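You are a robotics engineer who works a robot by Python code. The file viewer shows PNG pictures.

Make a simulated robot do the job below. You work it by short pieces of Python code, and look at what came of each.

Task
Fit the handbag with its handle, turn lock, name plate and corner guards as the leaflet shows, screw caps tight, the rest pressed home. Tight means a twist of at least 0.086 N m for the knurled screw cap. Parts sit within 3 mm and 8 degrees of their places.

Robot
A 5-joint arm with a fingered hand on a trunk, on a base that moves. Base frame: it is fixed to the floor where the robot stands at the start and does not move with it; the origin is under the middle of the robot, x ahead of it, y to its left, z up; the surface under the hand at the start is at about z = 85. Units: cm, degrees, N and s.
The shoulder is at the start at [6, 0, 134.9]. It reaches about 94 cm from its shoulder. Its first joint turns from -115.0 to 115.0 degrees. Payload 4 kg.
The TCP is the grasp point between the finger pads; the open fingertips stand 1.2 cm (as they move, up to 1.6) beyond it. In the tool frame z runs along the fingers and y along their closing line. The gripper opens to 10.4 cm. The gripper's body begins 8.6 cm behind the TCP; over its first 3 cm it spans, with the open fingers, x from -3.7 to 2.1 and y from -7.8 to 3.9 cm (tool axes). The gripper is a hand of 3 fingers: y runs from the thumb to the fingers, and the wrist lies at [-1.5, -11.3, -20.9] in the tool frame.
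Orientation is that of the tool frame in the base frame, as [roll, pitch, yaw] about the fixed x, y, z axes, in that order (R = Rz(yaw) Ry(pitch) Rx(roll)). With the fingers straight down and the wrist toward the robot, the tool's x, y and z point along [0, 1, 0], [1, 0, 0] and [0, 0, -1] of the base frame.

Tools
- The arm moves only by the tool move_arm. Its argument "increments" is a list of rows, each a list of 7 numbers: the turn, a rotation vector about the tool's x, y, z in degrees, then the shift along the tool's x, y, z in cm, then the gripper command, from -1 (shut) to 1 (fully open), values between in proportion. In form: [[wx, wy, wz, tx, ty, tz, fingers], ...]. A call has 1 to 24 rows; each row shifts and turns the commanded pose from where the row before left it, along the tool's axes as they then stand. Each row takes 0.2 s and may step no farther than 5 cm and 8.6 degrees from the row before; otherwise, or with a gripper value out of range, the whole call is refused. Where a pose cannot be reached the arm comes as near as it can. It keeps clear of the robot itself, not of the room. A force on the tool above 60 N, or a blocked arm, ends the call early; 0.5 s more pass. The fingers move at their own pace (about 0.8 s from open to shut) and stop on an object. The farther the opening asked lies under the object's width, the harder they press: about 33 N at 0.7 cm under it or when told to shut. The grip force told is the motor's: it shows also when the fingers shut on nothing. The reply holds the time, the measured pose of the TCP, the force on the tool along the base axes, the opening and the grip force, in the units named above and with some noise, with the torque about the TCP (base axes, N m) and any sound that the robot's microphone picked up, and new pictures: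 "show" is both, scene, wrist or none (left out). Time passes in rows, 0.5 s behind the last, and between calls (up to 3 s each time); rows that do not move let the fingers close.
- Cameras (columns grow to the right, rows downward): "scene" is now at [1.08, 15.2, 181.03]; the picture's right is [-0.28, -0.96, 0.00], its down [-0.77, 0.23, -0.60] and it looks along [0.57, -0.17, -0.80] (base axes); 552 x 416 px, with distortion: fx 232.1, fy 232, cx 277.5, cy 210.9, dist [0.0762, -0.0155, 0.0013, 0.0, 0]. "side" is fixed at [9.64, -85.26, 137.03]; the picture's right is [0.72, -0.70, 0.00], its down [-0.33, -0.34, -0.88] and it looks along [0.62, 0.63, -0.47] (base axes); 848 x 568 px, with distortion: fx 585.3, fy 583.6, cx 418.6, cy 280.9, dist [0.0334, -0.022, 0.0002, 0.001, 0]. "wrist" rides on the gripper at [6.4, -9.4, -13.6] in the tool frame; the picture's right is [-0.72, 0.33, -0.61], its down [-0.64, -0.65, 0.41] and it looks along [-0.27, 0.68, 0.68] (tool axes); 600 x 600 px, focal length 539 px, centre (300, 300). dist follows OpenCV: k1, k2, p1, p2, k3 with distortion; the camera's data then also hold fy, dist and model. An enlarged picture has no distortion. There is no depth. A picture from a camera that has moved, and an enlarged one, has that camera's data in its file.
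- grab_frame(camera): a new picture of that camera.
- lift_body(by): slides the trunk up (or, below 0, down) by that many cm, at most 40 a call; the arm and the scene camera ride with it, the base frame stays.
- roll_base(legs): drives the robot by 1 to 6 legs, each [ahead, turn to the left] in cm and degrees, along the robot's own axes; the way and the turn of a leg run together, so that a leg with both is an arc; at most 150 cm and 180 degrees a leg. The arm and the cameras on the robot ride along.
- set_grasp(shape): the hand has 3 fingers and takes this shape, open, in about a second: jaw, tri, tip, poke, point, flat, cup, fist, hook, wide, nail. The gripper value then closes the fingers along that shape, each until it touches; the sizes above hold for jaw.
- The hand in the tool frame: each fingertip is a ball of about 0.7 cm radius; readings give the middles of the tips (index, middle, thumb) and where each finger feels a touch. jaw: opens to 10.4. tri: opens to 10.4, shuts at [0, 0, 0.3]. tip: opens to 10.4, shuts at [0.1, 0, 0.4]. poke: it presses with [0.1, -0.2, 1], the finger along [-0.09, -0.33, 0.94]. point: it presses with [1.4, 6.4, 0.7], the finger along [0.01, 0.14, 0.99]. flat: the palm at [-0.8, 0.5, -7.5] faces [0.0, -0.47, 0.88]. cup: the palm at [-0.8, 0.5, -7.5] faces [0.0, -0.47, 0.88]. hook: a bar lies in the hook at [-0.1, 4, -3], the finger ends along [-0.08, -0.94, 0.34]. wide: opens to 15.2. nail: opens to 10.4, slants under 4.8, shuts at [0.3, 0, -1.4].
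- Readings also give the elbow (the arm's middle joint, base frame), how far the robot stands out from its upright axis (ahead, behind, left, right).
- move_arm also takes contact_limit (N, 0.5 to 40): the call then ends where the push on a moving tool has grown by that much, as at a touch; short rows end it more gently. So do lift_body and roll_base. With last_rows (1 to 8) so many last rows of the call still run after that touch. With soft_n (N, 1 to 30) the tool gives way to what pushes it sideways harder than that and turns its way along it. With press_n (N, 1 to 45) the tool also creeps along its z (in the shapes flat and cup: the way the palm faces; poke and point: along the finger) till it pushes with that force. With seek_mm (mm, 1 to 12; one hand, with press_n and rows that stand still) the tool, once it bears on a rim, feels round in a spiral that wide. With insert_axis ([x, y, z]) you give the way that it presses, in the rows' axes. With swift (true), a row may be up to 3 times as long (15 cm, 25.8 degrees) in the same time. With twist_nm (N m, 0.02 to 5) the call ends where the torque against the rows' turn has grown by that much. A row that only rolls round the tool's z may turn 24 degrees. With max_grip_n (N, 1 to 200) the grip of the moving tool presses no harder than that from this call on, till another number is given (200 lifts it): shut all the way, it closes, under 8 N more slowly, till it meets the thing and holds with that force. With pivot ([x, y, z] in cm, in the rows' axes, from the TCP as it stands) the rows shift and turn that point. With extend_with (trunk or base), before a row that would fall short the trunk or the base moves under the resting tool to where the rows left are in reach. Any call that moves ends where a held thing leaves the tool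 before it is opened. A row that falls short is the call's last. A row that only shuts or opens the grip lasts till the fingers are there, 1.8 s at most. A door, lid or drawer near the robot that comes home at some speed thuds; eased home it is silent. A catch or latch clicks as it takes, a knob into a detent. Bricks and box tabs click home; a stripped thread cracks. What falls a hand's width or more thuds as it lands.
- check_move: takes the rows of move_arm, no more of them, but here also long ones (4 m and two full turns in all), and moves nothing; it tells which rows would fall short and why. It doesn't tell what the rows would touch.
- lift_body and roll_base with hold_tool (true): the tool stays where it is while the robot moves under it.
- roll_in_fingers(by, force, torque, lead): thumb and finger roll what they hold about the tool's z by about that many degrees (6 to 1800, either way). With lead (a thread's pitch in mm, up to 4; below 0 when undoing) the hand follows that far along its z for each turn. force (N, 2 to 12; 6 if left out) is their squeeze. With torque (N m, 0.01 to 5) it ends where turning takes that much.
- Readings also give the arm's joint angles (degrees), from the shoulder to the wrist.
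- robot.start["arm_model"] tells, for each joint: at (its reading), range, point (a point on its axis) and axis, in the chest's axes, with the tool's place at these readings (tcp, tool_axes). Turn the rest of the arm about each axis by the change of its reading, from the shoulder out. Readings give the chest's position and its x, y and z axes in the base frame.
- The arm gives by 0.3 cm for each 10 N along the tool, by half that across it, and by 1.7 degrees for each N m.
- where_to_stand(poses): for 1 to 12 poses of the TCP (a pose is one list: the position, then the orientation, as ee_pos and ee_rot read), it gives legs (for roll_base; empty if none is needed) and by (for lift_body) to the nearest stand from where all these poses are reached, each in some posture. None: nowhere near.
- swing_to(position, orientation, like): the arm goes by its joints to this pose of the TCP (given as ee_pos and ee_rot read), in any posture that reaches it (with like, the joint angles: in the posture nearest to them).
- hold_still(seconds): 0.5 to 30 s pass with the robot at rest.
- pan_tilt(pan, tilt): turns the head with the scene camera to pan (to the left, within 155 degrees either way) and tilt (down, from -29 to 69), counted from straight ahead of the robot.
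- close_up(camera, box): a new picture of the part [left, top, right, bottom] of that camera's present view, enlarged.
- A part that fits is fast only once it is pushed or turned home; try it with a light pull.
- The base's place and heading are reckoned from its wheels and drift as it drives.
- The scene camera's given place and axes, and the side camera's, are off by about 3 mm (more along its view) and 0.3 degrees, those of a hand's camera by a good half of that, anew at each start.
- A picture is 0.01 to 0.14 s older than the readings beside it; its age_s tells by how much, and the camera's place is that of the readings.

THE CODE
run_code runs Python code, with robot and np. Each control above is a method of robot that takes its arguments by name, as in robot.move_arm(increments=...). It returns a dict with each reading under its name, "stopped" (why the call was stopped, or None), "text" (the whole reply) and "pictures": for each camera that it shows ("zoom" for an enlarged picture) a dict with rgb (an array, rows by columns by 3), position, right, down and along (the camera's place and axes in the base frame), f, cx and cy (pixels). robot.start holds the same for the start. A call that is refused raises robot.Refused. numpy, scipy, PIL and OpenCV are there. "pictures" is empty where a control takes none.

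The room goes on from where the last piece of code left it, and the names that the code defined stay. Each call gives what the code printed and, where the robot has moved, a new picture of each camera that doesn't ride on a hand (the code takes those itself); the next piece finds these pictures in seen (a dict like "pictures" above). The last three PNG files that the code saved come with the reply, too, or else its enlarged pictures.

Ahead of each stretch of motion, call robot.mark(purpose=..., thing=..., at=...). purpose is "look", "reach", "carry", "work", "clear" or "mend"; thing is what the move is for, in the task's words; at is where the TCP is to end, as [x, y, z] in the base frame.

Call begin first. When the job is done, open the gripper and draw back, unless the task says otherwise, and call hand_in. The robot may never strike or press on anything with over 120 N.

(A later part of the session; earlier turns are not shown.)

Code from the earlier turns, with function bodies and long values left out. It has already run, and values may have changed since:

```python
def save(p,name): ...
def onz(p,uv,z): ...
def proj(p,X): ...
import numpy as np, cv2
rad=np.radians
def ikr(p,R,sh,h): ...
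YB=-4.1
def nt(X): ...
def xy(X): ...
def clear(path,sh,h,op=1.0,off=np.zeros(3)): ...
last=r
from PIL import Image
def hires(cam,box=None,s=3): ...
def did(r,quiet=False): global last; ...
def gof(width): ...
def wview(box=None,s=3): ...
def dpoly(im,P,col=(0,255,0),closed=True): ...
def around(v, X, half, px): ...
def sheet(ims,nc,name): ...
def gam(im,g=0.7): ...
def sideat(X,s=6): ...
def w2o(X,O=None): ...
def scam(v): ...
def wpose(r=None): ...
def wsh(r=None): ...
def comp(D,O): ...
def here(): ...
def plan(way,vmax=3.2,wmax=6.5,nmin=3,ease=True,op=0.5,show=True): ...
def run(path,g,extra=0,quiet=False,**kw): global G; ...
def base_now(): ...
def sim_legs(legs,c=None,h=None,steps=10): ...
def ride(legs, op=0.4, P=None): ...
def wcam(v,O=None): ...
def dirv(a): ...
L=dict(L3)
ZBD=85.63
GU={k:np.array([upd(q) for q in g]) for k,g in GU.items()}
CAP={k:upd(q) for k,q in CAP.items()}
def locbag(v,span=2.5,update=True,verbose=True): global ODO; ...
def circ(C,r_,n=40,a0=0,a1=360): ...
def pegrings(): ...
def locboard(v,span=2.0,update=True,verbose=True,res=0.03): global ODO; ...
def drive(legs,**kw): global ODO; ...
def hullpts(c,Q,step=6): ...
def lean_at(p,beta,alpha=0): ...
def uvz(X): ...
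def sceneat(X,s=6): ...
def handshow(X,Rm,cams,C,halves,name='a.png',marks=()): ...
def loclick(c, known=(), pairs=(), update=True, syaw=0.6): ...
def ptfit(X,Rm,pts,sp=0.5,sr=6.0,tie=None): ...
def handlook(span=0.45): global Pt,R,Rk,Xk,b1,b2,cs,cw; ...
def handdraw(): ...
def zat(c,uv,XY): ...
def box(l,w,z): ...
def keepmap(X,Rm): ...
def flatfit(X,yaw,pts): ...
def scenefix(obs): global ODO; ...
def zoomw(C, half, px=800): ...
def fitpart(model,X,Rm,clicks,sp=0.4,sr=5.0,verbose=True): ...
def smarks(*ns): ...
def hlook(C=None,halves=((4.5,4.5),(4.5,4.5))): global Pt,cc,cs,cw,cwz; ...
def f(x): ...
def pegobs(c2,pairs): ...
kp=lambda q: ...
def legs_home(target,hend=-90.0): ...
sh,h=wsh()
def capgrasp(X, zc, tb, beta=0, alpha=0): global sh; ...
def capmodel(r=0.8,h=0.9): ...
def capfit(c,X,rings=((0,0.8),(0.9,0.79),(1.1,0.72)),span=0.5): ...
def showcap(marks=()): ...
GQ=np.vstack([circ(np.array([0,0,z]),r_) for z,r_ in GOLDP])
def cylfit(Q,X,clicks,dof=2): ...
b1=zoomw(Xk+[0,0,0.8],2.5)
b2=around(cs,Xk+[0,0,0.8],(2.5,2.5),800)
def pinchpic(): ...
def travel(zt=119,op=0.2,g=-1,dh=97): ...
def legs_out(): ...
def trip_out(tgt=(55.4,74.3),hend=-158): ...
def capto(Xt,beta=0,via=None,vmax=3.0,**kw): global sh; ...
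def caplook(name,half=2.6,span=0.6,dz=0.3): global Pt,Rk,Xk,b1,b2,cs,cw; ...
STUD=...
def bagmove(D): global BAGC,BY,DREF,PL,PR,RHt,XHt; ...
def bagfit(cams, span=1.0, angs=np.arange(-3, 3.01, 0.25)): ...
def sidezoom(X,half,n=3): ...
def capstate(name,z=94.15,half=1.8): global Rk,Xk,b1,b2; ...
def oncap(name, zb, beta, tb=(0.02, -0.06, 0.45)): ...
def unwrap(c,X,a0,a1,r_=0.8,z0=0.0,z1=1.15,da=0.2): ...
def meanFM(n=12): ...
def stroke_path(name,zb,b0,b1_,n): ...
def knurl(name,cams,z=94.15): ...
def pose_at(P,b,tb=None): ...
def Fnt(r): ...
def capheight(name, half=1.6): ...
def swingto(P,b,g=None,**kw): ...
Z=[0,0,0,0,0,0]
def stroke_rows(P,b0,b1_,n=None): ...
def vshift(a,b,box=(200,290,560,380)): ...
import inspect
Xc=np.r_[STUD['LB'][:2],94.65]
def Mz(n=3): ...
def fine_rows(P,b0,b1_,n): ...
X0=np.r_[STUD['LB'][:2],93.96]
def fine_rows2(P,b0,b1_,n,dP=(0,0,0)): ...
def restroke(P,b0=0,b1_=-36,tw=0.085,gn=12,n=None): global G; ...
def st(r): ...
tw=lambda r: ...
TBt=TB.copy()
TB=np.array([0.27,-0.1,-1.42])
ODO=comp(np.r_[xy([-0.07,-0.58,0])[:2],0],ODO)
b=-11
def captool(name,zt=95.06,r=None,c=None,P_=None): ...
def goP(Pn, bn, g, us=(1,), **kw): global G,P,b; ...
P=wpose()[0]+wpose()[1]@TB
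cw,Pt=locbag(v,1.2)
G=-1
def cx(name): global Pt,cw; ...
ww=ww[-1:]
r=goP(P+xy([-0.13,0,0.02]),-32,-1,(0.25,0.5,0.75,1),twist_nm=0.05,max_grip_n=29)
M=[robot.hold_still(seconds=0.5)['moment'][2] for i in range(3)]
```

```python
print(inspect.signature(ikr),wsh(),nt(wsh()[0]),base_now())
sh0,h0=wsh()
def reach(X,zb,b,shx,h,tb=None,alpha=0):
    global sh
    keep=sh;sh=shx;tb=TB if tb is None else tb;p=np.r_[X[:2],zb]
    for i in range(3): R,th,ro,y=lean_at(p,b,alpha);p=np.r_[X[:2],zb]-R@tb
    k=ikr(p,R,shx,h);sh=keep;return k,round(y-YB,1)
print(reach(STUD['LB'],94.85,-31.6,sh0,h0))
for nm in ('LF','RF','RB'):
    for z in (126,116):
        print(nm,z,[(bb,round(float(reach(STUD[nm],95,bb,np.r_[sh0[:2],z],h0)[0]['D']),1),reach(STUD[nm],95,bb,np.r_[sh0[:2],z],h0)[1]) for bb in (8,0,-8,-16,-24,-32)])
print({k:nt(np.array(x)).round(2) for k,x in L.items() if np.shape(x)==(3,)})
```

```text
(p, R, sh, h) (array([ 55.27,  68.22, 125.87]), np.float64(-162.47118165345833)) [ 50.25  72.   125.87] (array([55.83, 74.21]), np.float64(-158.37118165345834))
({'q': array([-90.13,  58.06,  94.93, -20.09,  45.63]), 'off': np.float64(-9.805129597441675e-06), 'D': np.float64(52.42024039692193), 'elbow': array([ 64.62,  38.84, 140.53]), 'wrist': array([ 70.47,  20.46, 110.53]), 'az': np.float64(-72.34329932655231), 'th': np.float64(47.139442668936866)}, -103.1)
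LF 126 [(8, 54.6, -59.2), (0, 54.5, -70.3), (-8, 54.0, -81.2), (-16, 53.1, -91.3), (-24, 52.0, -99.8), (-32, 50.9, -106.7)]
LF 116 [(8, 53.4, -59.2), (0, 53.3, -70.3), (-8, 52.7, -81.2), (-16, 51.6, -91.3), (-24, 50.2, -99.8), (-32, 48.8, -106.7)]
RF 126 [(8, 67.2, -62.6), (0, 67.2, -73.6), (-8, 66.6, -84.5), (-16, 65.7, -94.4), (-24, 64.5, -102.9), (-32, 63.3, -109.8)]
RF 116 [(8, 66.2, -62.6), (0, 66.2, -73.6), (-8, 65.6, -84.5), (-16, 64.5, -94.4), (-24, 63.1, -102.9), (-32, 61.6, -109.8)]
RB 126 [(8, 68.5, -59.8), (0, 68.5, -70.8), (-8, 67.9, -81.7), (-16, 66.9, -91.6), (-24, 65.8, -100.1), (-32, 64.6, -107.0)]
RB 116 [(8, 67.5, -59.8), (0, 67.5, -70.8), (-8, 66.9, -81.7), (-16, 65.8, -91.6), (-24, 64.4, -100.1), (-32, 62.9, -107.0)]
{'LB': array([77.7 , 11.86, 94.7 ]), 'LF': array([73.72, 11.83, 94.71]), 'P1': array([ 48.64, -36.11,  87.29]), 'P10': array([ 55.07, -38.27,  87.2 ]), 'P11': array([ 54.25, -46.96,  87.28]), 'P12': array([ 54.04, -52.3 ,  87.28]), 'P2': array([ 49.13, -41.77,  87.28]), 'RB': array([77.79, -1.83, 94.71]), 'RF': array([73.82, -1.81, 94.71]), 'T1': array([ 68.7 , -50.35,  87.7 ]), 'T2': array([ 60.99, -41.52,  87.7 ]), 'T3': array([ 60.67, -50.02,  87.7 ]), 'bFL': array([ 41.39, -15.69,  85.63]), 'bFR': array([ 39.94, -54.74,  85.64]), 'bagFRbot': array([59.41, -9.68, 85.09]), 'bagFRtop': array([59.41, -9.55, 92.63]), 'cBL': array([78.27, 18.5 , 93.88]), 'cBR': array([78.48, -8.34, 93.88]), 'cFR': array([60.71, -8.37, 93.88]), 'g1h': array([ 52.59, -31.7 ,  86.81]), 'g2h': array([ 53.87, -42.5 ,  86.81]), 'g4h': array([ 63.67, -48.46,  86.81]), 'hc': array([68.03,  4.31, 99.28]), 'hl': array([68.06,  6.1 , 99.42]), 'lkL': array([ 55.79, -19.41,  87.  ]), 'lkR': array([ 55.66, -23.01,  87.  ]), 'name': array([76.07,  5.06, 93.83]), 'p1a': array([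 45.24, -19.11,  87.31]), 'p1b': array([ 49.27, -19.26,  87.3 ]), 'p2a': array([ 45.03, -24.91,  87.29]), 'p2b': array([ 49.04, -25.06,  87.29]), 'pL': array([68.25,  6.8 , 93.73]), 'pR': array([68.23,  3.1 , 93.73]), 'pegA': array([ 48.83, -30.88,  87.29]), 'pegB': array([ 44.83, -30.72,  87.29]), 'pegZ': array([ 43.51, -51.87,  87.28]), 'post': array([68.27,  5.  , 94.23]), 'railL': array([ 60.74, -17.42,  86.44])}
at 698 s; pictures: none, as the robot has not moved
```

```python
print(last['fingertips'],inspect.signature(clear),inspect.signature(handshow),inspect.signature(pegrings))
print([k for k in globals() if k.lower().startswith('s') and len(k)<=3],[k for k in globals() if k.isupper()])
PG=np.array([nt(X) for X,r_ in pegrings()]);print(len(PG),PG[:4])
print({k:nt(np.array(x)).round(2).tolist() for k,x in GU.items()})
```

```text
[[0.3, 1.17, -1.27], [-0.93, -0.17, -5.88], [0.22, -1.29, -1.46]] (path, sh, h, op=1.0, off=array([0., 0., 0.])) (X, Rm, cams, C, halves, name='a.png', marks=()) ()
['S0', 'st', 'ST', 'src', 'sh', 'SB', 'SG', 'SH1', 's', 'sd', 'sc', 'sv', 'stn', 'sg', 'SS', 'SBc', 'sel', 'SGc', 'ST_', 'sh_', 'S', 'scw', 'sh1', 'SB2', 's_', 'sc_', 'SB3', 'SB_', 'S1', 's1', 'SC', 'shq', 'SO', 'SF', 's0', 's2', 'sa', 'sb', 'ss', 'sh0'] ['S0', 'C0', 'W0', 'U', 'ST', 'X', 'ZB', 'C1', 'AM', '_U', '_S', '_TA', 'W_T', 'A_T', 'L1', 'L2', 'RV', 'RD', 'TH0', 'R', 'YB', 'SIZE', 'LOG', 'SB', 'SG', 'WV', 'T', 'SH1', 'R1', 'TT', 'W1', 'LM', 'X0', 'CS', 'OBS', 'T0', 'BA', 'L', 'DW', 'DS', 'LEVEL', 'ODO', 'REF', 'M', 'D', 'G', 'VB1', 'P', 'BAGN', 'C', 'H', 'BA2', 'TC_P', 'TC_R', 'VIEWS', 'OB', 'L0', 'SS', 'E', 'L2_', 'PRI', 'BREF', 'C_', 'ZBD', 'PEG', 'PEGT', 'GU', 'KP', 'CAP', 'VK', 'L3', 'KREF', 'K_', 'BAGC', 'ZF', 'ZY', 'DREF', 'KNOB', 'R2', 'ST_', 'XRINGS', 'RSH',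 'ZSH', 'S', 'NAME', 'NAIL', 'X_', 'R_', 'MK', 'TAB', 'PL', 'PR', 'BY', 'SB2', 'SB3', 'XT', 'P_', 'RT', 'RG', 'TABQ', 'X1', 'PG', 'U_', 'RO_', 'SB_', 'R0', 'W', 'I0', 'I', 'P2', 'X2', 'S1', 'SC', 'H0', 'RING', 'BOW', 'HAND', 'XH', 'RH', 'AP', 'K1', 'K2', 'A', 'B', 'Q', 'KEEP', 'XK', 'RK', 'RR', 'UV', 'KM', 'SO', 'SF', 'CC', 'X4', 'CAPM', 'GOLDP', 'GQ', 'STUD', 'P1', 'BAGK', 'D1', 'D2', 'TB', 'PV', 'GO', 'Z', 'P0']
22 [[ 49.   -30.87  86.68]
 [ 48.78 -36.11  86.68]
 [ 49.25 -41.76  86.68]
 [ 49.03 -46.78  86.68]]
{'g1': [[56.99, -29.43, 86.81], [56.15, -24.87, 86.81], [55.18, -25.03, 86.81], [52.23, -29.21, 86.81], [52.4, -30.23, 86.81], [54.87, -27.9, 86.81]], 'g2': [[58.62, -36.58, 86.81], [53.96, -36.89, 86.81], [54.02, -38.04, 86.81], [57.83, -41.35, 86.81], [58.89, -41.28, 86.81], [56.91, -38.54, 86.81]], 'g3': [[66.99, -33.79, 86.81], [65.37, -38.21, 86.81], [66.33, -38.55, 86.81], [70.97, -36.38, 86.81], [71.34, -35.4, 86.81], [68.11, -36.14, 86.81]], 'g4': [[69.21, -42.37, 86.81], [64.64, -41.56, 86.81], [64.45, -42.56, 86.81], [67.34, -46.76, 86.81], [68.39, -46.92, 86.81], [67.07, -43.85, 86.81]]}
at 698 s; pictures: none, as the robot has not moved
```

```python
print(CAP)
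def footprint(X,y,shape='nail',op=0.55):
    # polygons (n,t) of the fingers round a thing at X (n,t), closing line y (deg)
    ey=np.array([np.cos(rad(y)),np.sin(rad(y))]);ex=np.array([-ey[1],ey[0]]);f=lambda pts:np.array([X[:2]+a*ex+c*ey for a,c in pts])
    if shape=='nail':
        return [f([(-.7,.8),(.7,.8),(.8,3.1+op),(-.8,3.1+op)]),f([(-.7,-.8),(.7,-.8),(1.1,-3.3-op),(1.1,-4.4-op),(-1.1,-4.4-op),(-1.1,-3.3-op)]),f([(-2.4,1.6),(-.85,1.6),(-.85,3.1+op),(-2.4,3.1+op)])]
    return [f([(-.72,.8),(.72,.8),(.8,2.1+op),(-.8,2.1+op)]),f([(-.72,-.8),(.72,-.8),(.9,-2.3-op),(-.9,-2.3-op)])]
def boardmap(fps,skip=(),name='a.png'):
    k=26;im=np.full((1120,960,3),245,np.uint8);px=lambda q:np.c_[(-14-np.atleast_2d(q)[:,1])*k-60+0,(75-np.atleast_2d(q)[:,0])*k].astype(int)
    im=np.full((1000,1100,3),245,np.uint8)
    for q in PG: cv2.circle(im,tuple(map(int,px(q)[0])),int(0.62*k),(120,80,40),-1)
    for n_,g in GU.items():
        if n_ in skip: continue
        cv2.fillPoly(im,[px(np.array(g)[:5])],(220,180,40));cv2.putText(im,n_,tuple(map(int,px(np.array(g)[5])[0])),0,0.6,(0,0,0),2)
    for n_,c in CAP.items():
        if n_ in skip: continue
        u=tuple(map(int,px(np.array(c))[0]));cv2.circle(im,u,int(0.8*k),(230,190,0) if n_[0]=='s' else (30,30,30),-1);cv2.putText(im,n_,(u[0]-10,u[1]+5),0,0.5,(255,0,0),1)
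    for fp,col in fps:
        for q in fp: cv2.polylines(im,[px(q)],True,col,2)
    save(im,name) if False else Image.fromarray(im).save(name)
from PIL import Image
boardmap([(footprint(np.array(CAP['s1']),-15),(0,0,255)),(footprint(np.array(CAP['s2']),-31),(0,0,255)),(footprint(np.array(CAP['s2']),0),(0,160,0)),(footprint(np.array(CAP['s3']),-16),(0,0,255)),(footprint(np.array(CAP['s3']),-40),(0,160,0))],skip=('s4',))
```

```text
{'s1': array([ 43.59, -32.29,  86.71]), 's2': array([ 52.56, -50.01,  86.71]), 's3': array([ 71.45, -40.39,  86.71]), 's4': array([ 70.81, -45.71,  86.71]), 'b2': array([ 44.87, -28.72,  86.71]), 'b3': array([ 59.36, -41.83,  86.71]), 'b4': array([ 47.32, -53.39,  86.71]), 'b1': array([ 55.63, -25.87,  86.71])}
at 698 s; pictures: a.png
```

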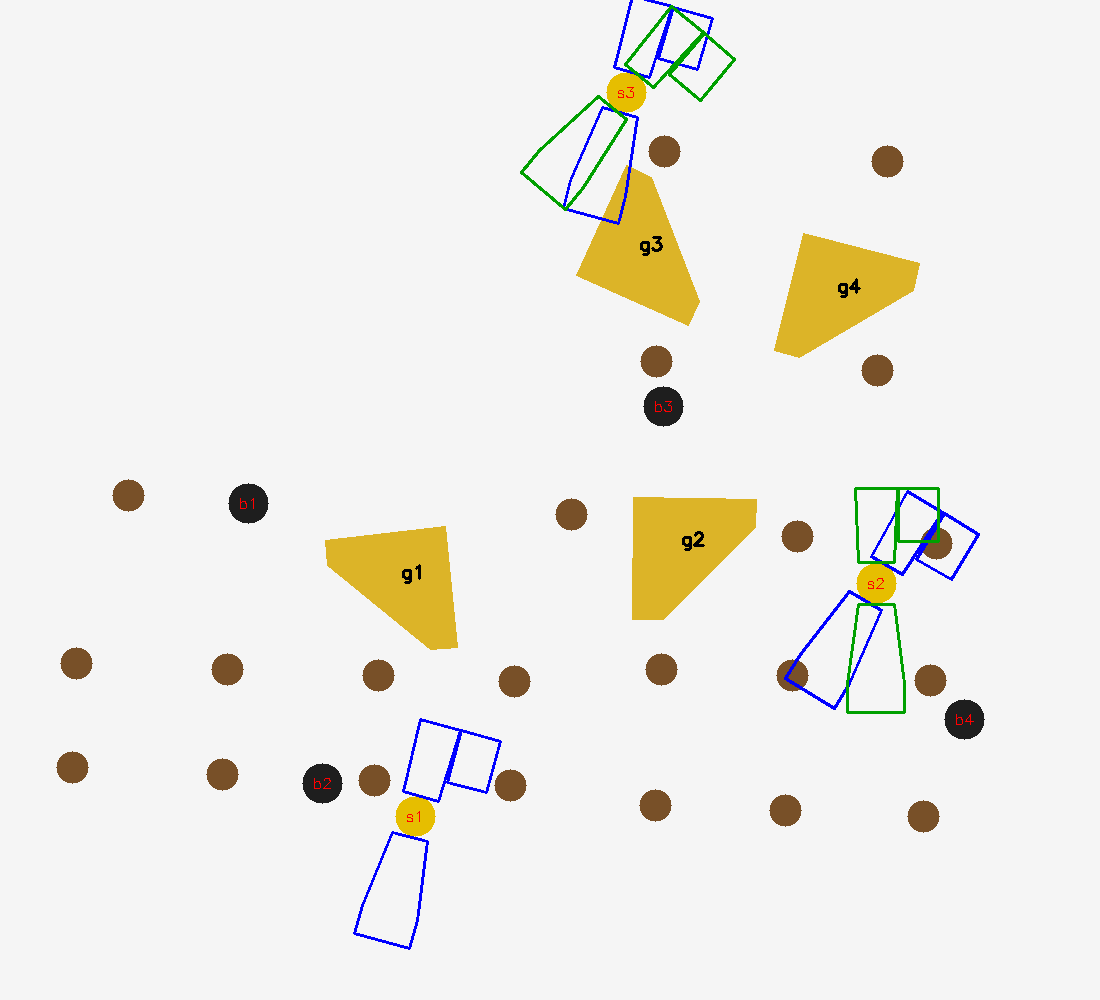

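```python
c=sceneat(xy([-30,10,0]),1) if False else None
sc_=seen['scene'];print(sc_.keys())
try:
    cS=wcam(sc_) if False else None
except Exception as e: print(e)
c=sceneat(STUD['LB'],2);print(c['rgb'].shape,c['f'],c['cx'],c['cy'])
full=dict(c);full.update(f=232.1,cx=277.5,cy=210.9)
def undist(u,v): return cv2.undistortPoints(np.array([[[u,v]]],float),np.array([[232.1,0,277.5],[0,232,210.9],[0,0,1]]),np.array([0.0762,-0.0155,0.0013,0,0]),P=np.array([[232.1,0,277.5],[0,232.1,210.9],[0,0,1]]))[0,0]
for nm,u,z in (('crate',(418,152),0),('crate',(437,197),0),('stool foot',(330,100),3),('stool foot',(371,117),3),('stool seat',(373,44),58),('table corner',(379,248),85)):
    print(nm,nt(onz(full,undist(*u),z)).round(0))
legs=legs_home([-8,-14])+[[12.57,90]];print(np.round(legs,1));print([(np.round(c_,1),round(h_,1)) for c_,h_ in sim_legs(legs)][-3:])
for nm,X,zb,bb,tb in (('s1',xy(CAP['s1']),86.68,0,TB),('RF',STUD['RF'],95.35,0,TB),('s2',xy(CAP['s2']),86.63,30,TBt),('RB',STUD['RB'],95.15,30,TBt),('s3',xy(CAP['s3']),86.65,-12,TB)):
    k,y=reach(X,zb,bb,xy([6,-22,126]),YB,tb);print(nm,y,k['q'].round(0),k['D'].round(1),nt(k['wrist']).round(0),nt(k['elbow']).round(0))
```

```text
dict_keys(['position', 'right', 'down', 'along', 'f', 'cx', 'cy', 'fy', 'dist', 'model', 'age_s', 'rgb'])
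(417, 552, 3) 474.2 362.9 267.4
crate [-68. -46.   0.]
crate [-67.  -4.   0.]
stool foot [  -6. -111.    3.]
stool foot [-38. -86.   3.]
stool seat [-21. -99.  58.]
table corner [28. 42. 85.]
leg clearance 3.8
[[  0.  -39. ]
 [ 27.2  17.3]
 [ 56.2  88.6]
 [ 56.8   1.4]
 [ 12.6  90. ]]
[(array([ -2.5, -21.6]), np.float64(-18.0)), (array([ -1.2, -21.9]), np.float64(-9.0)), (array([  0., -22.]), np.float64(-0.0))]
s1 -17.9 [ 18.  56. 134. -47.   0.] 34.1 [ 32. -31. 106.] [ 35. -31. 142.]
RF 15.2 [-15.  64.  72.   8.   0.] 60.6 [ 63.  -6. 115.] [ 37. -14. 138.]
s2 4.2 [ 29.  58. 113. -38. -44.] 44.5 [ 41. -42. 106.] [ 33. -37. 140.]
RB 50.5 [-17.  65.  70.  -1. -44.] 61.1 [ 63.  -5. 114.] [ 37. -13. 137.]
s3 -33.3 [18. 71. 76. -6. 19.] 59.3 [ 59. -39. 105.] [ 38. -32. 133.]
at 698 s; pictures: 3710_zoom.png
```

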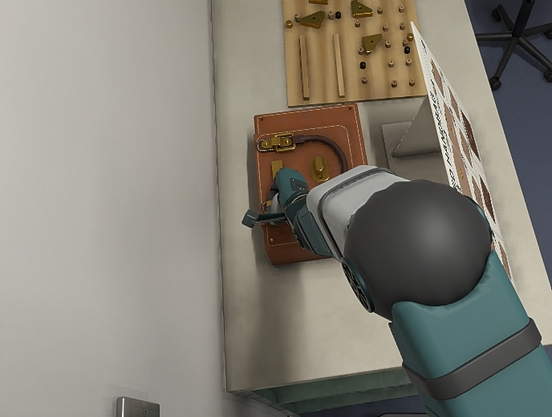

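```python
sh,h=wsh();pc=sh+dirv(h-14)*43;pc[2]=113
robot.mark(purpose='clear',thing='knurled screw cap',at=[float(x) for x in w2o(pc)] if np.ndim(w2o(pc))==1 and len(w2o(pc))==3 else None)
G=gof(2.6);r=did(robot.move_arm(increments=[Z+[G]],max_grip_n=5),True);st(r)
p,th,ro=here();_,th0,ro0,_=lean_at(xy([60,20,110]),0)
way=[(p+[0,0,3],th,ro),(xy([66,21,113]),(th+th0)/2,ro/3),(xy([52,29,119]),th0,0),(xy([28,36,118]),th0,0),(pc,th0,0)]
path=plan(way,vmax=4.0,op=0.3);print(len(path));ride(legs,0.3,path[-1])
```

```text
699.5 rot [-31.6, -4.4] pos [82.95, 17.79, 93.57] F [-2.3 -1.2 -0. ] M [0.0, 0.0, 0.02] gf 0.1 tips [0.16, 2.09, -1.34] [0.23, -2.14, -1.5] touch None None 
rows 31 clear {'fore': 13.9, 'upper': 27.2, 'hand': 12.8, 'cam': 20.1, 'tip': 6.1, 'fing': 9.8} qmin [-90.  -6.  96. -19.  -0.  32.] qmax [ 16.2  55.8 137.4  12.8  45.7  51.8]
31
legs [[0.0, -39.0], [27.2, 17.3], [56.2, 88.6], [56.8, 1.4], [12.6, 90.0]] end base [  0.15 -22.14] 0.0 tcp [ 47.91 -32.7  113.  ] clear {'fore': 29.5, 'upper': 35.9, 'hand': 22.2, 'cam': 20.6, 'tip': 22.1, 'fing': 21.9}
at 700 s; pictures: scene, side
```

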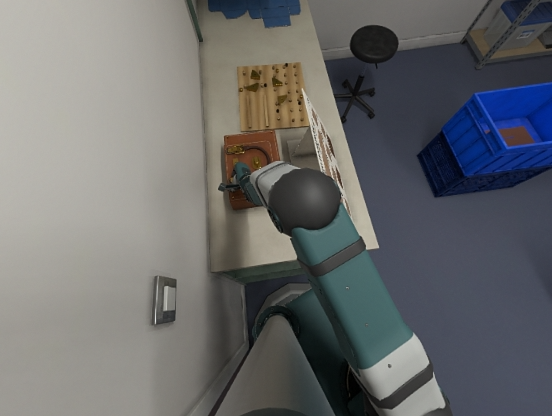

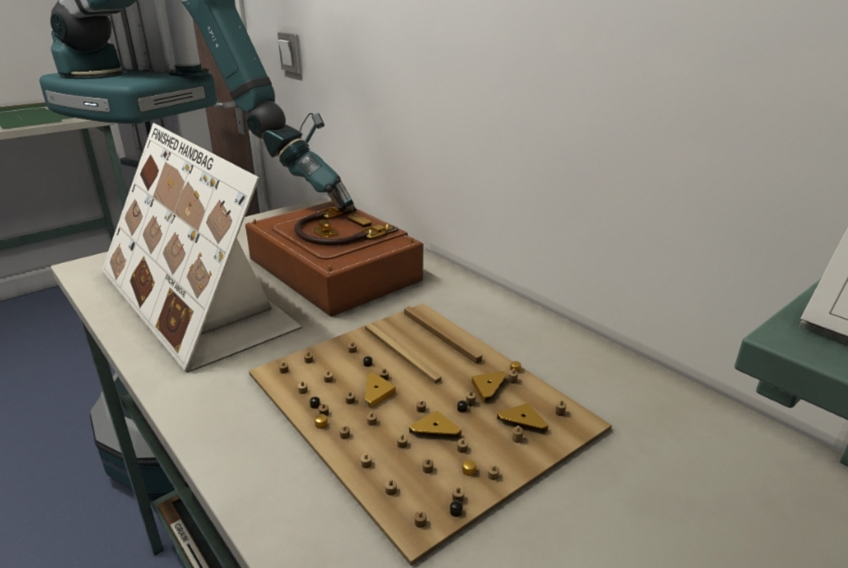

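```python
r=run(path,G)
if not r['stopped']:
    robot.mark(purpose='reach',thing='knurled screw cap',at=[float(x) for x in w2o(xy([47.9,-32.7,113]))])
    r=drive(legs);print(base_now())
```

```text
t 708.1 pos [4.64, 61.14, 112.3] rot [-179.8, 0.0, -75.7] F [-0.8, 0.3, -0.5] M [0.0, 0.04, 0.02] w 2.64 gf 0.0 stop None
  q [16.1, 6.4, 0.0, 136.2, 0.0, 0.7, 0.0] base [51.48, 75.86, -149.7] chest [51.44, 76.04, 126.01] -149.61 tips [[0.19, 1.94, -1.39], [-0.89, -0.44, -4.66], [0.23, -2.14, -1.5]] {"joints allow a turn about the tool's z of": [0.0, 0.0], 'stops so far': 3}
  nt [  7.4   66.36 112.38] err [-0.23  0.07 -0.62] rot err [ 0.01 -0.25  0.11]
t 722.4 pos [60.77, -27.96, 112.34] rot [-179.9, 0.0, 83.5] F [0.2, 0.0, -0.5] M [-0.04, 0.02, -0.01] w 2.64 gf 0.1 stop None
  q [16.2, 6.4, 0.0, 136.3, 0.0, 0.6, 0.0] base [11.68, -25.78, 9.6] chest [11.85, -25.61, 125.92] 9.61 tips [[0.19, 1.94, -1.39], [-0.89, -0.44, -4.66], [0.23, -2.14, -1.5]] {'stops so far': 3, 'cut short': 'leg 3'}
  base [ -0.06 -22.7 ] 3.0821800272868263 tcp [ 48.31 -30.66 112.33]
(array([ -0.06, -22.7 ]), np.float64(3.0821800272868263))
at 722 s; pictures: scene, side
```

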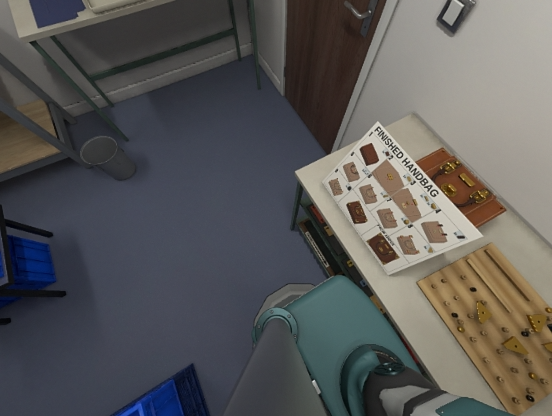

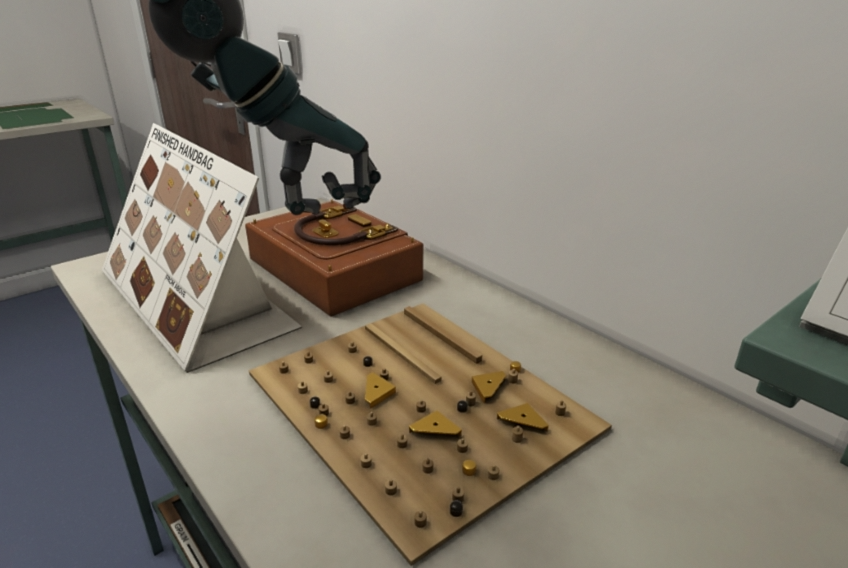

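```python
print(last['text'][-300:])
v=wview();cw,Pt=locboard(v,4.0);print(base_now(),nt(Pt))
p,R=wpose();cs=scam(sideat(Pt+R@[0,0,-2],4));c=around(cs,Pt+R@[0,0,-2.5],(6,6),900);im=gam(c['rgb'],0.55)
for t_ in last['fingertips']: u=proj(c,Pt+R@np.array(t_));cv2.circle(im,tuple(map(int,u)),4,(255,0,0),-1)
for z in (-0.7,-1.7,-2.7):
    dpoly(im,proj(c,np.array([Pt+R@[0.27,y,z] for y in (-6,5)])),(0,255,0))
for y in range(-6,6): u=proj(c,Pt+R@[0.27,y,-0.7]);cv2.circle(im,tuple(map(int,u)),3,(0,255,255),-1)
c2=around(cw,xy([50,-35,86]),(16,16),900);im2=c2['rgb'].copy()
for X,r_ in pegrings(): dpoly(im2,proj(c2,circ(X,r_)),(0,255,0))
sheet([im,im2],2,'a.png')
```

```text
unk travel left (down, up): [-77.3, 21.7]
robot x, y, heading: [11.68, -25.78, 9.6]
stands out: [54.2, 28.6, 32.6, 32.6]
chest position: [11.85, -25.61, 125.92]
chest axes: [[0.986, 0.1669, 0.0001], [-0.1669, 0.986, 0.0], [0.0, 0.0, 1.0]]
head pan, tilt: [60.0, 68.8]
stops so far: 3
cut short: leg 3
locboard n 6 of 14 rms 0.072 shift [0.39 0.13 0.03] rot [-0.01 -0.   -2.09]
  fit rejected
(array([ -0.06, -22.7 ]), np.float64(3.0821800272868263)) [ 48.31 -30.66 112.33]
at 722 s; pictures: a.png
```

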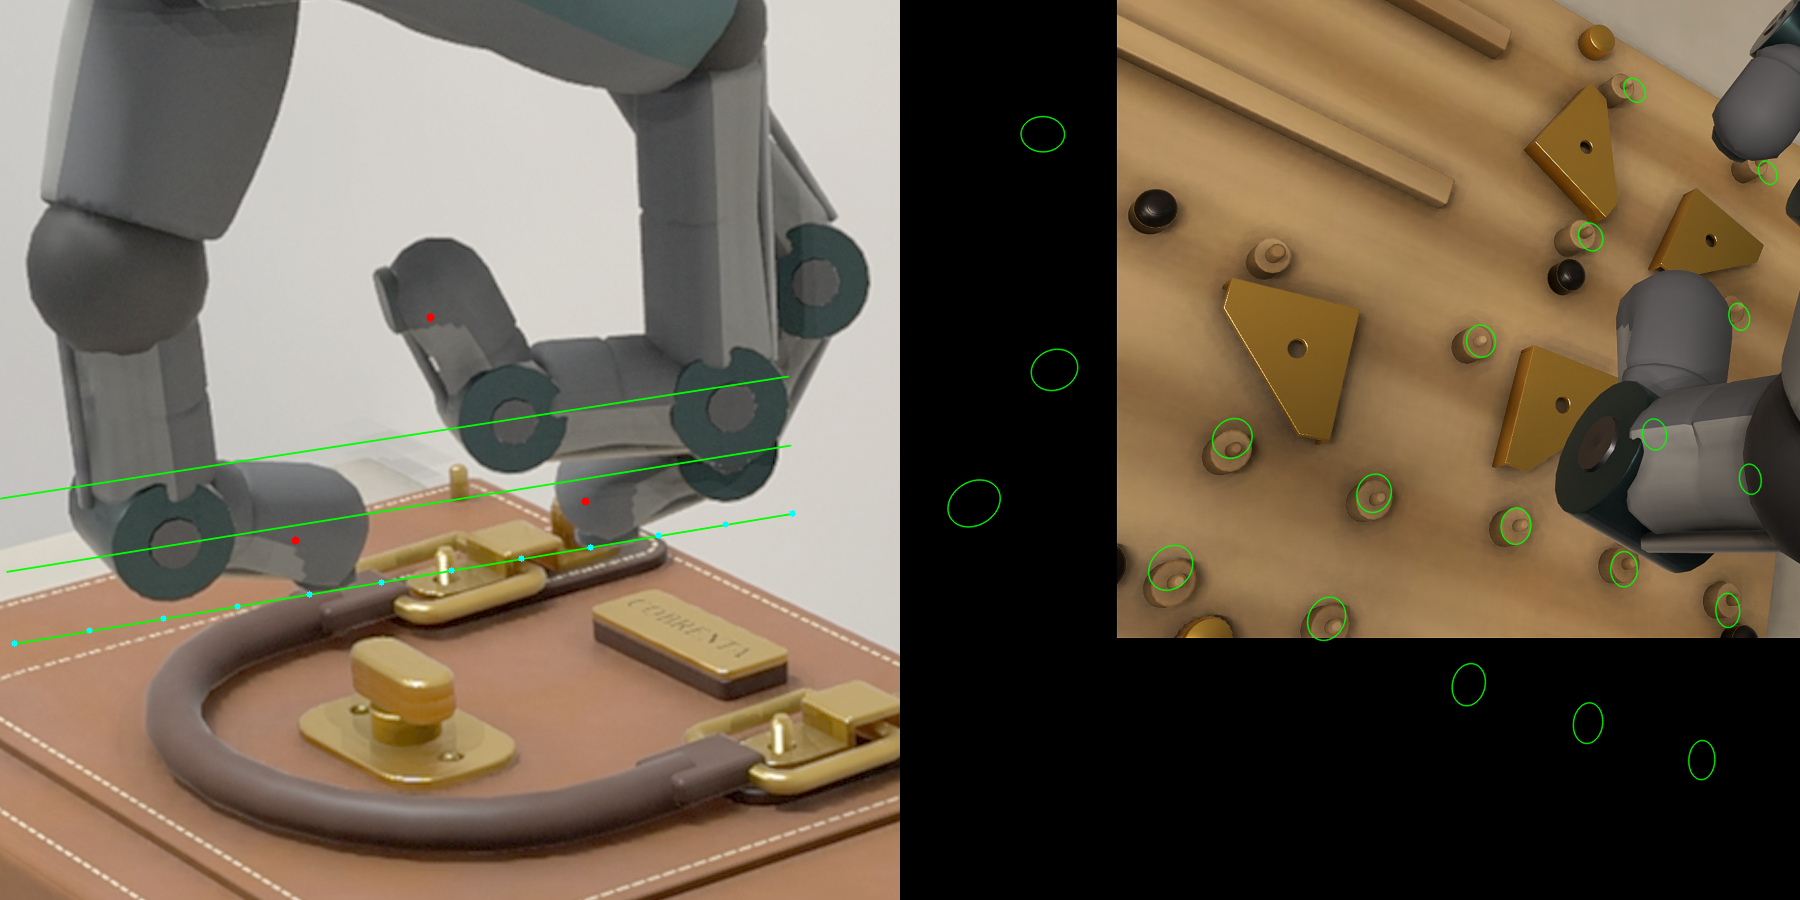

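```python
pairs=[((332,438),(330,447)),((473,493),(471,496)),((615,526),(613,526)),((724,569),(720,566)),((580,341),(575,343)),((271,567),(271,578)),((426,618),(426,622)),((690,237),(681,236)),((734,90),(721,88))]
scenefix(pegobs(c2,pairs))
cw,Pt=locboard(v,1.0);print(base_now())
Xs=xy(CAP['s1']);Xs[2]=ZBD
def tocap(Xs,zc,bb,g,via=(),vmax=3.6,**kw):
    global P,b,G
    p,th,ro,y=capgrasp(Xs,zc,TB,bb);print('closing',round(y,1));path=plan([(q,th,ro) if len(q)==3 and np.ndim(q[0])==0 else q for q in via]+[(p,th,ro)],vmax=vmax,op=0.3)
    r=run(path,g,**kw);P=Xs+[0,0,zc];b=bb;G=float(np.ravel(g)[-1]);return r
robot.mark(purpose='reach',thing='knurled screw cap',at=[float(x) for x in w2o(Xs+[0,0,-0.3])])
r=tocap(Xs,3.6,0,G)
v=wview();cw,Pt=locboard(v,1.0)
def pickview(Xs,Q=None,half=2.6):
    global b1,b2
    Q=GQ if Q is None else Q;b1=zoomw(Xs+[0,0,0.6],half);b2=sidezoom(Xs+[0,0,0.6],half);ims=[]
    for c in (b1,b2):
        im=gam(c['rgb'],0.62);dpoly(im,hullpts(c,Q+Xs)[2],(0,255,0));ims.append(im)
    sheet(ims,2,'a.png')
pickview(Xs)
```

```text
res [0.13, 0.08, 0.02, 0.11, 0.04, 0.11, 0.11, 0.1, 0.22] an -1.52
(array([  0.52, -21.48]), np.float64(1.5592124200801312))
locboard n 12 of 14 rms 0.048 shift [-0.    0.23  0.13] rot [-0.04 -0.03 -0.5 ]
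  fit rejected
(array([  0.52, -21.48]), np.float64(1.5592124200801312))
closing -19.1
rows 9 clear {'fore': 20.9, 'upper': 34.5, 'hand': 18.8, 'cam': 12.8, 'tip': 20.1, 'fing': 19.7} qmin [ 16.   8. 137. -45.   0.  30.] qmax [ 20.7  50.8 141.3  -1.8   0.   32.3]
t 724.7 pos [55.99, -30.65, 87.81] rot [180.0, 0.0, 78.9] F [0.4, 0.2, -0.9] M [-0.01, 0.02, -0.02] w 2.64 gf 0.1 stop None
  q [20.8, 50.9, 0.0, 137.2, 0.0, -45.0, -0.2] base [11.68, -25.78, 9.6] chest [11.86, -25.6, 125.92] 9.59 tips [[0.19, 1.94, -1.39], [-0.89, -0.44, -4.66], [0.23, -2.14, -1.5]] {"joints allow a turn about the tool's z of": [0.0, 0.0], 'stops so far': 3}
  nt [ 43.54 -32.66  87.83] err [-0.05 -0.08  0.02] rot err [-0.05  0.08  0.01]
locboard n 13 of 20 rms 0.06 shift [-0.09  0.25  0.04] rot [ 0.01 -0.   -0.51]
  fit rejected
at 725 s; pictures: scene, side, a.png
```

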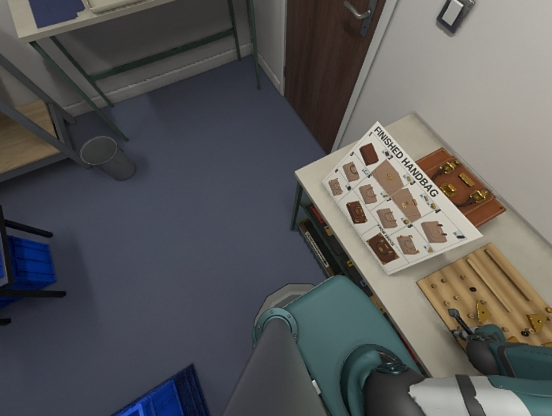

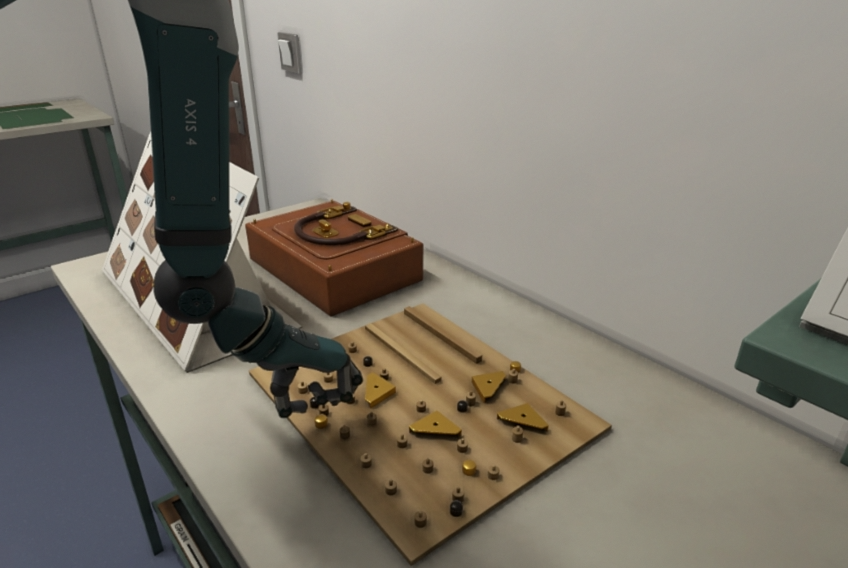

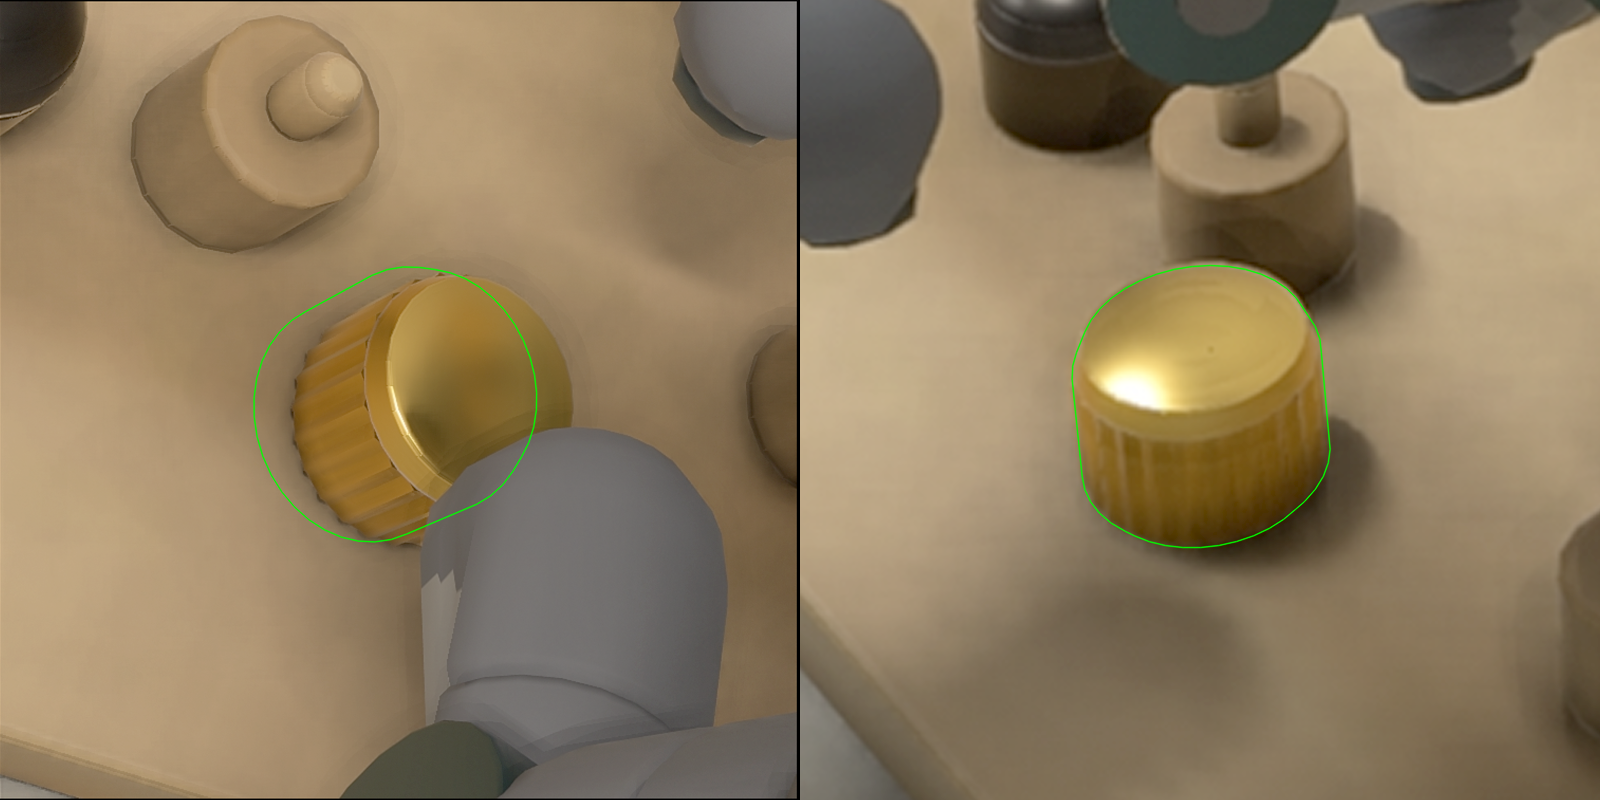

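```python
def odofix(Xtrue,Xseen):
    global ODO
    d=(Xtrue-Xseen)[:2];ODO=comp(np.r_[d,0],ODO);print('odo shift',nt(np.r_[d,0]).round(2))
Xw=cylfit(GQ,Xs,[(b1,[(292,412),(455,275),(572,400),(340,521),(345,322),(540,316),(307,355)])]);odofix(Xs,Xw)
P=wpose()[0]+wpose()[1]@TB;print(nt(P),nt(Xs))
r=goP(Xs+[0,0,1.02],0,G,(0.1,0.25,0.45,0.65,0.82,0.93,1),contact_limit=1.5)
v=wview();cw=wcam(v);Pt=wpose()[0];pickview(Xs)
```

```text
cylfit [ 43.62 -32.59  85.63] [-0.01 -0.01  0.   -0.    0.02 -0.01 -0.  ]
odo shift [-0.03  0.29  0.  ]
[ 43.51 -32.08  89.25] [ 43.59 -32.29  85.63]
726.5 rot [0.0, 78.6] pos [56.31, -30.86, 85.16] F [-0.2 -0.8  0.3] M [0.04, 0.02, 0.0] gf 0.0 tips [0.19, 1.94, -1.39] [0.23, -2.14, -1.5] touch None None
at 727 s; pictures: scene, side, a.png
```

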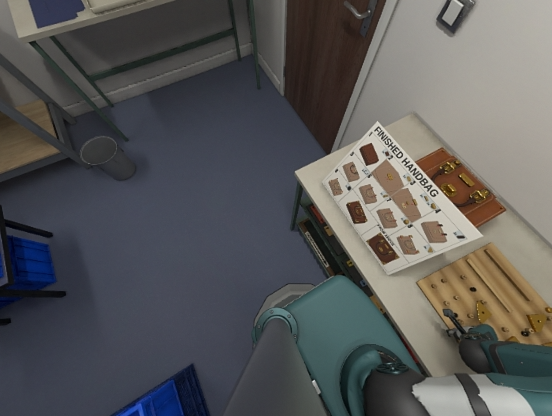

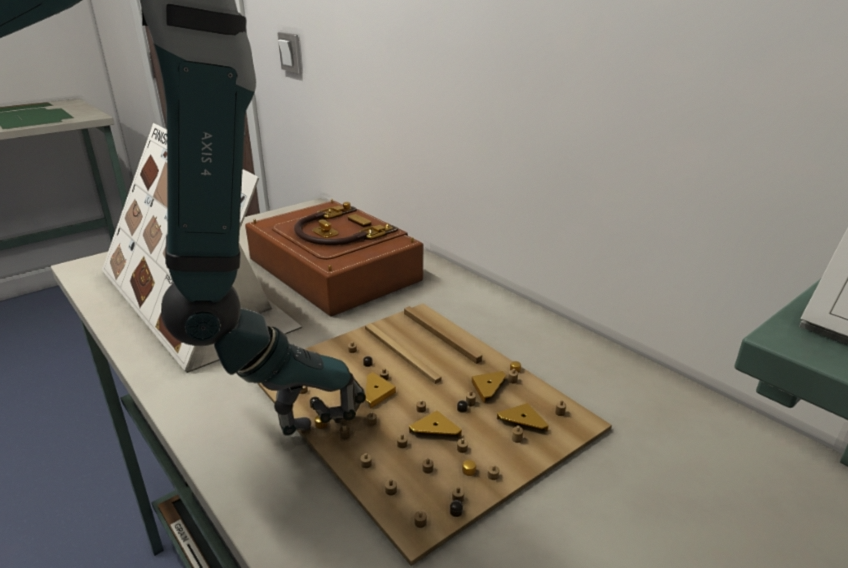

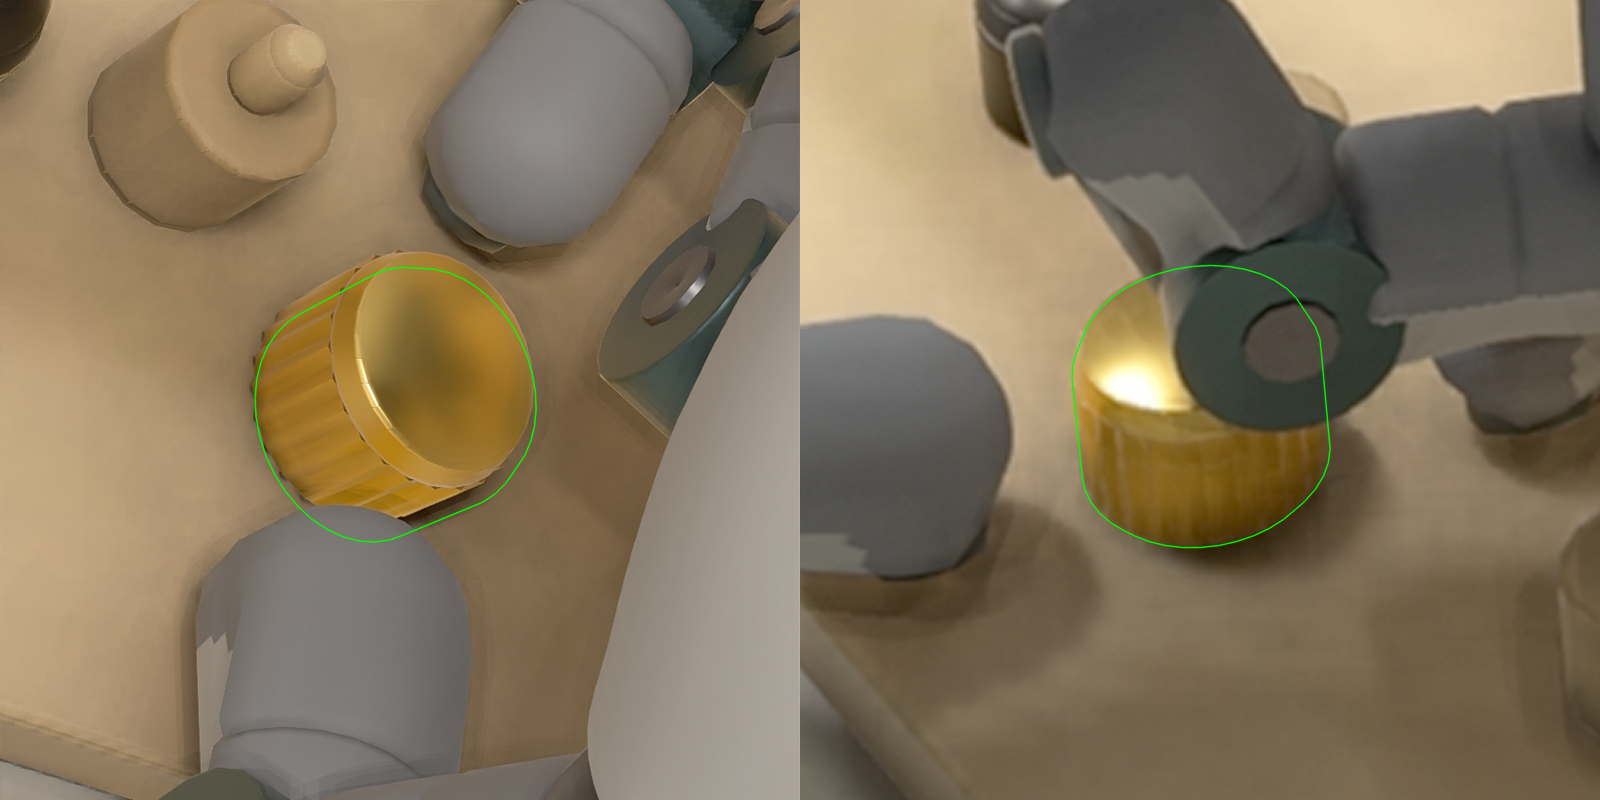

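```python
R=wpose()[1];r=goP(P+R@[0,0.05,0]+[0,0,0.12],0,G)
r=did(robot.move_arm(increments=[Z+[-1]],max_grip_n=5),True);G=-1;st(r);zpick=wpose()[0][2]
robot.mark(purpose='carry',thing='knurled screw cap',at=[float(x) for x in w2o(np.r_[STUD['RF'][:2],94.0])])
r=goP(P+[0,0,2.6],0,-1,(0.15,0.45,1))
v=wview();cw=wcam(v);Pt,R=wpose();kin=np.array([0.27,-0.1,zpick-ZBD]);Rin=R.T@np.eye(3);print(kin)
Xk=Pt+R@kin;Rk=R@Rin;pickview(Xk)
```

```text
727.1 rot [0.0, 78.6] pos [56.24, -30.84, 85.37] F [ 0.2 -0.   0.2] M [0.0, -0.01, -0.02] gf 0.0 tips [0.19, 1.94, -1.39] [0.23, -2.14, -1.5] touch None None 
728.6 rot [0.0, 78.6] pos [56.23, -30.84, 85.37] F [-0.2  0.1 -0.2] M [-0.01, 0.02, -0.03] gf 4.6 tips [0.41, 1.1, -1.24] [0.19, -1.52, -1.48] touch [[0.32, 0.57, -1.27], None, [0.15, -0.92, -1.4]] None 
729.7 rot [0.0, 78.6] pos [56.16, -30.78, 87.91] F [ 0.9 -0.3  0.2] M [0.0, -0.02, -0.01] gf 5.4 tips [0.27, 1.12, -1.33] [0.19, -1.52, -1.48] touch [[0.32, 0.6, -1.29], None, [0.14, -0.88, -1.41]] None 
[ 0.27 -0.1  -0.26]
at 730 s; pictures: scene, side, a.png
```

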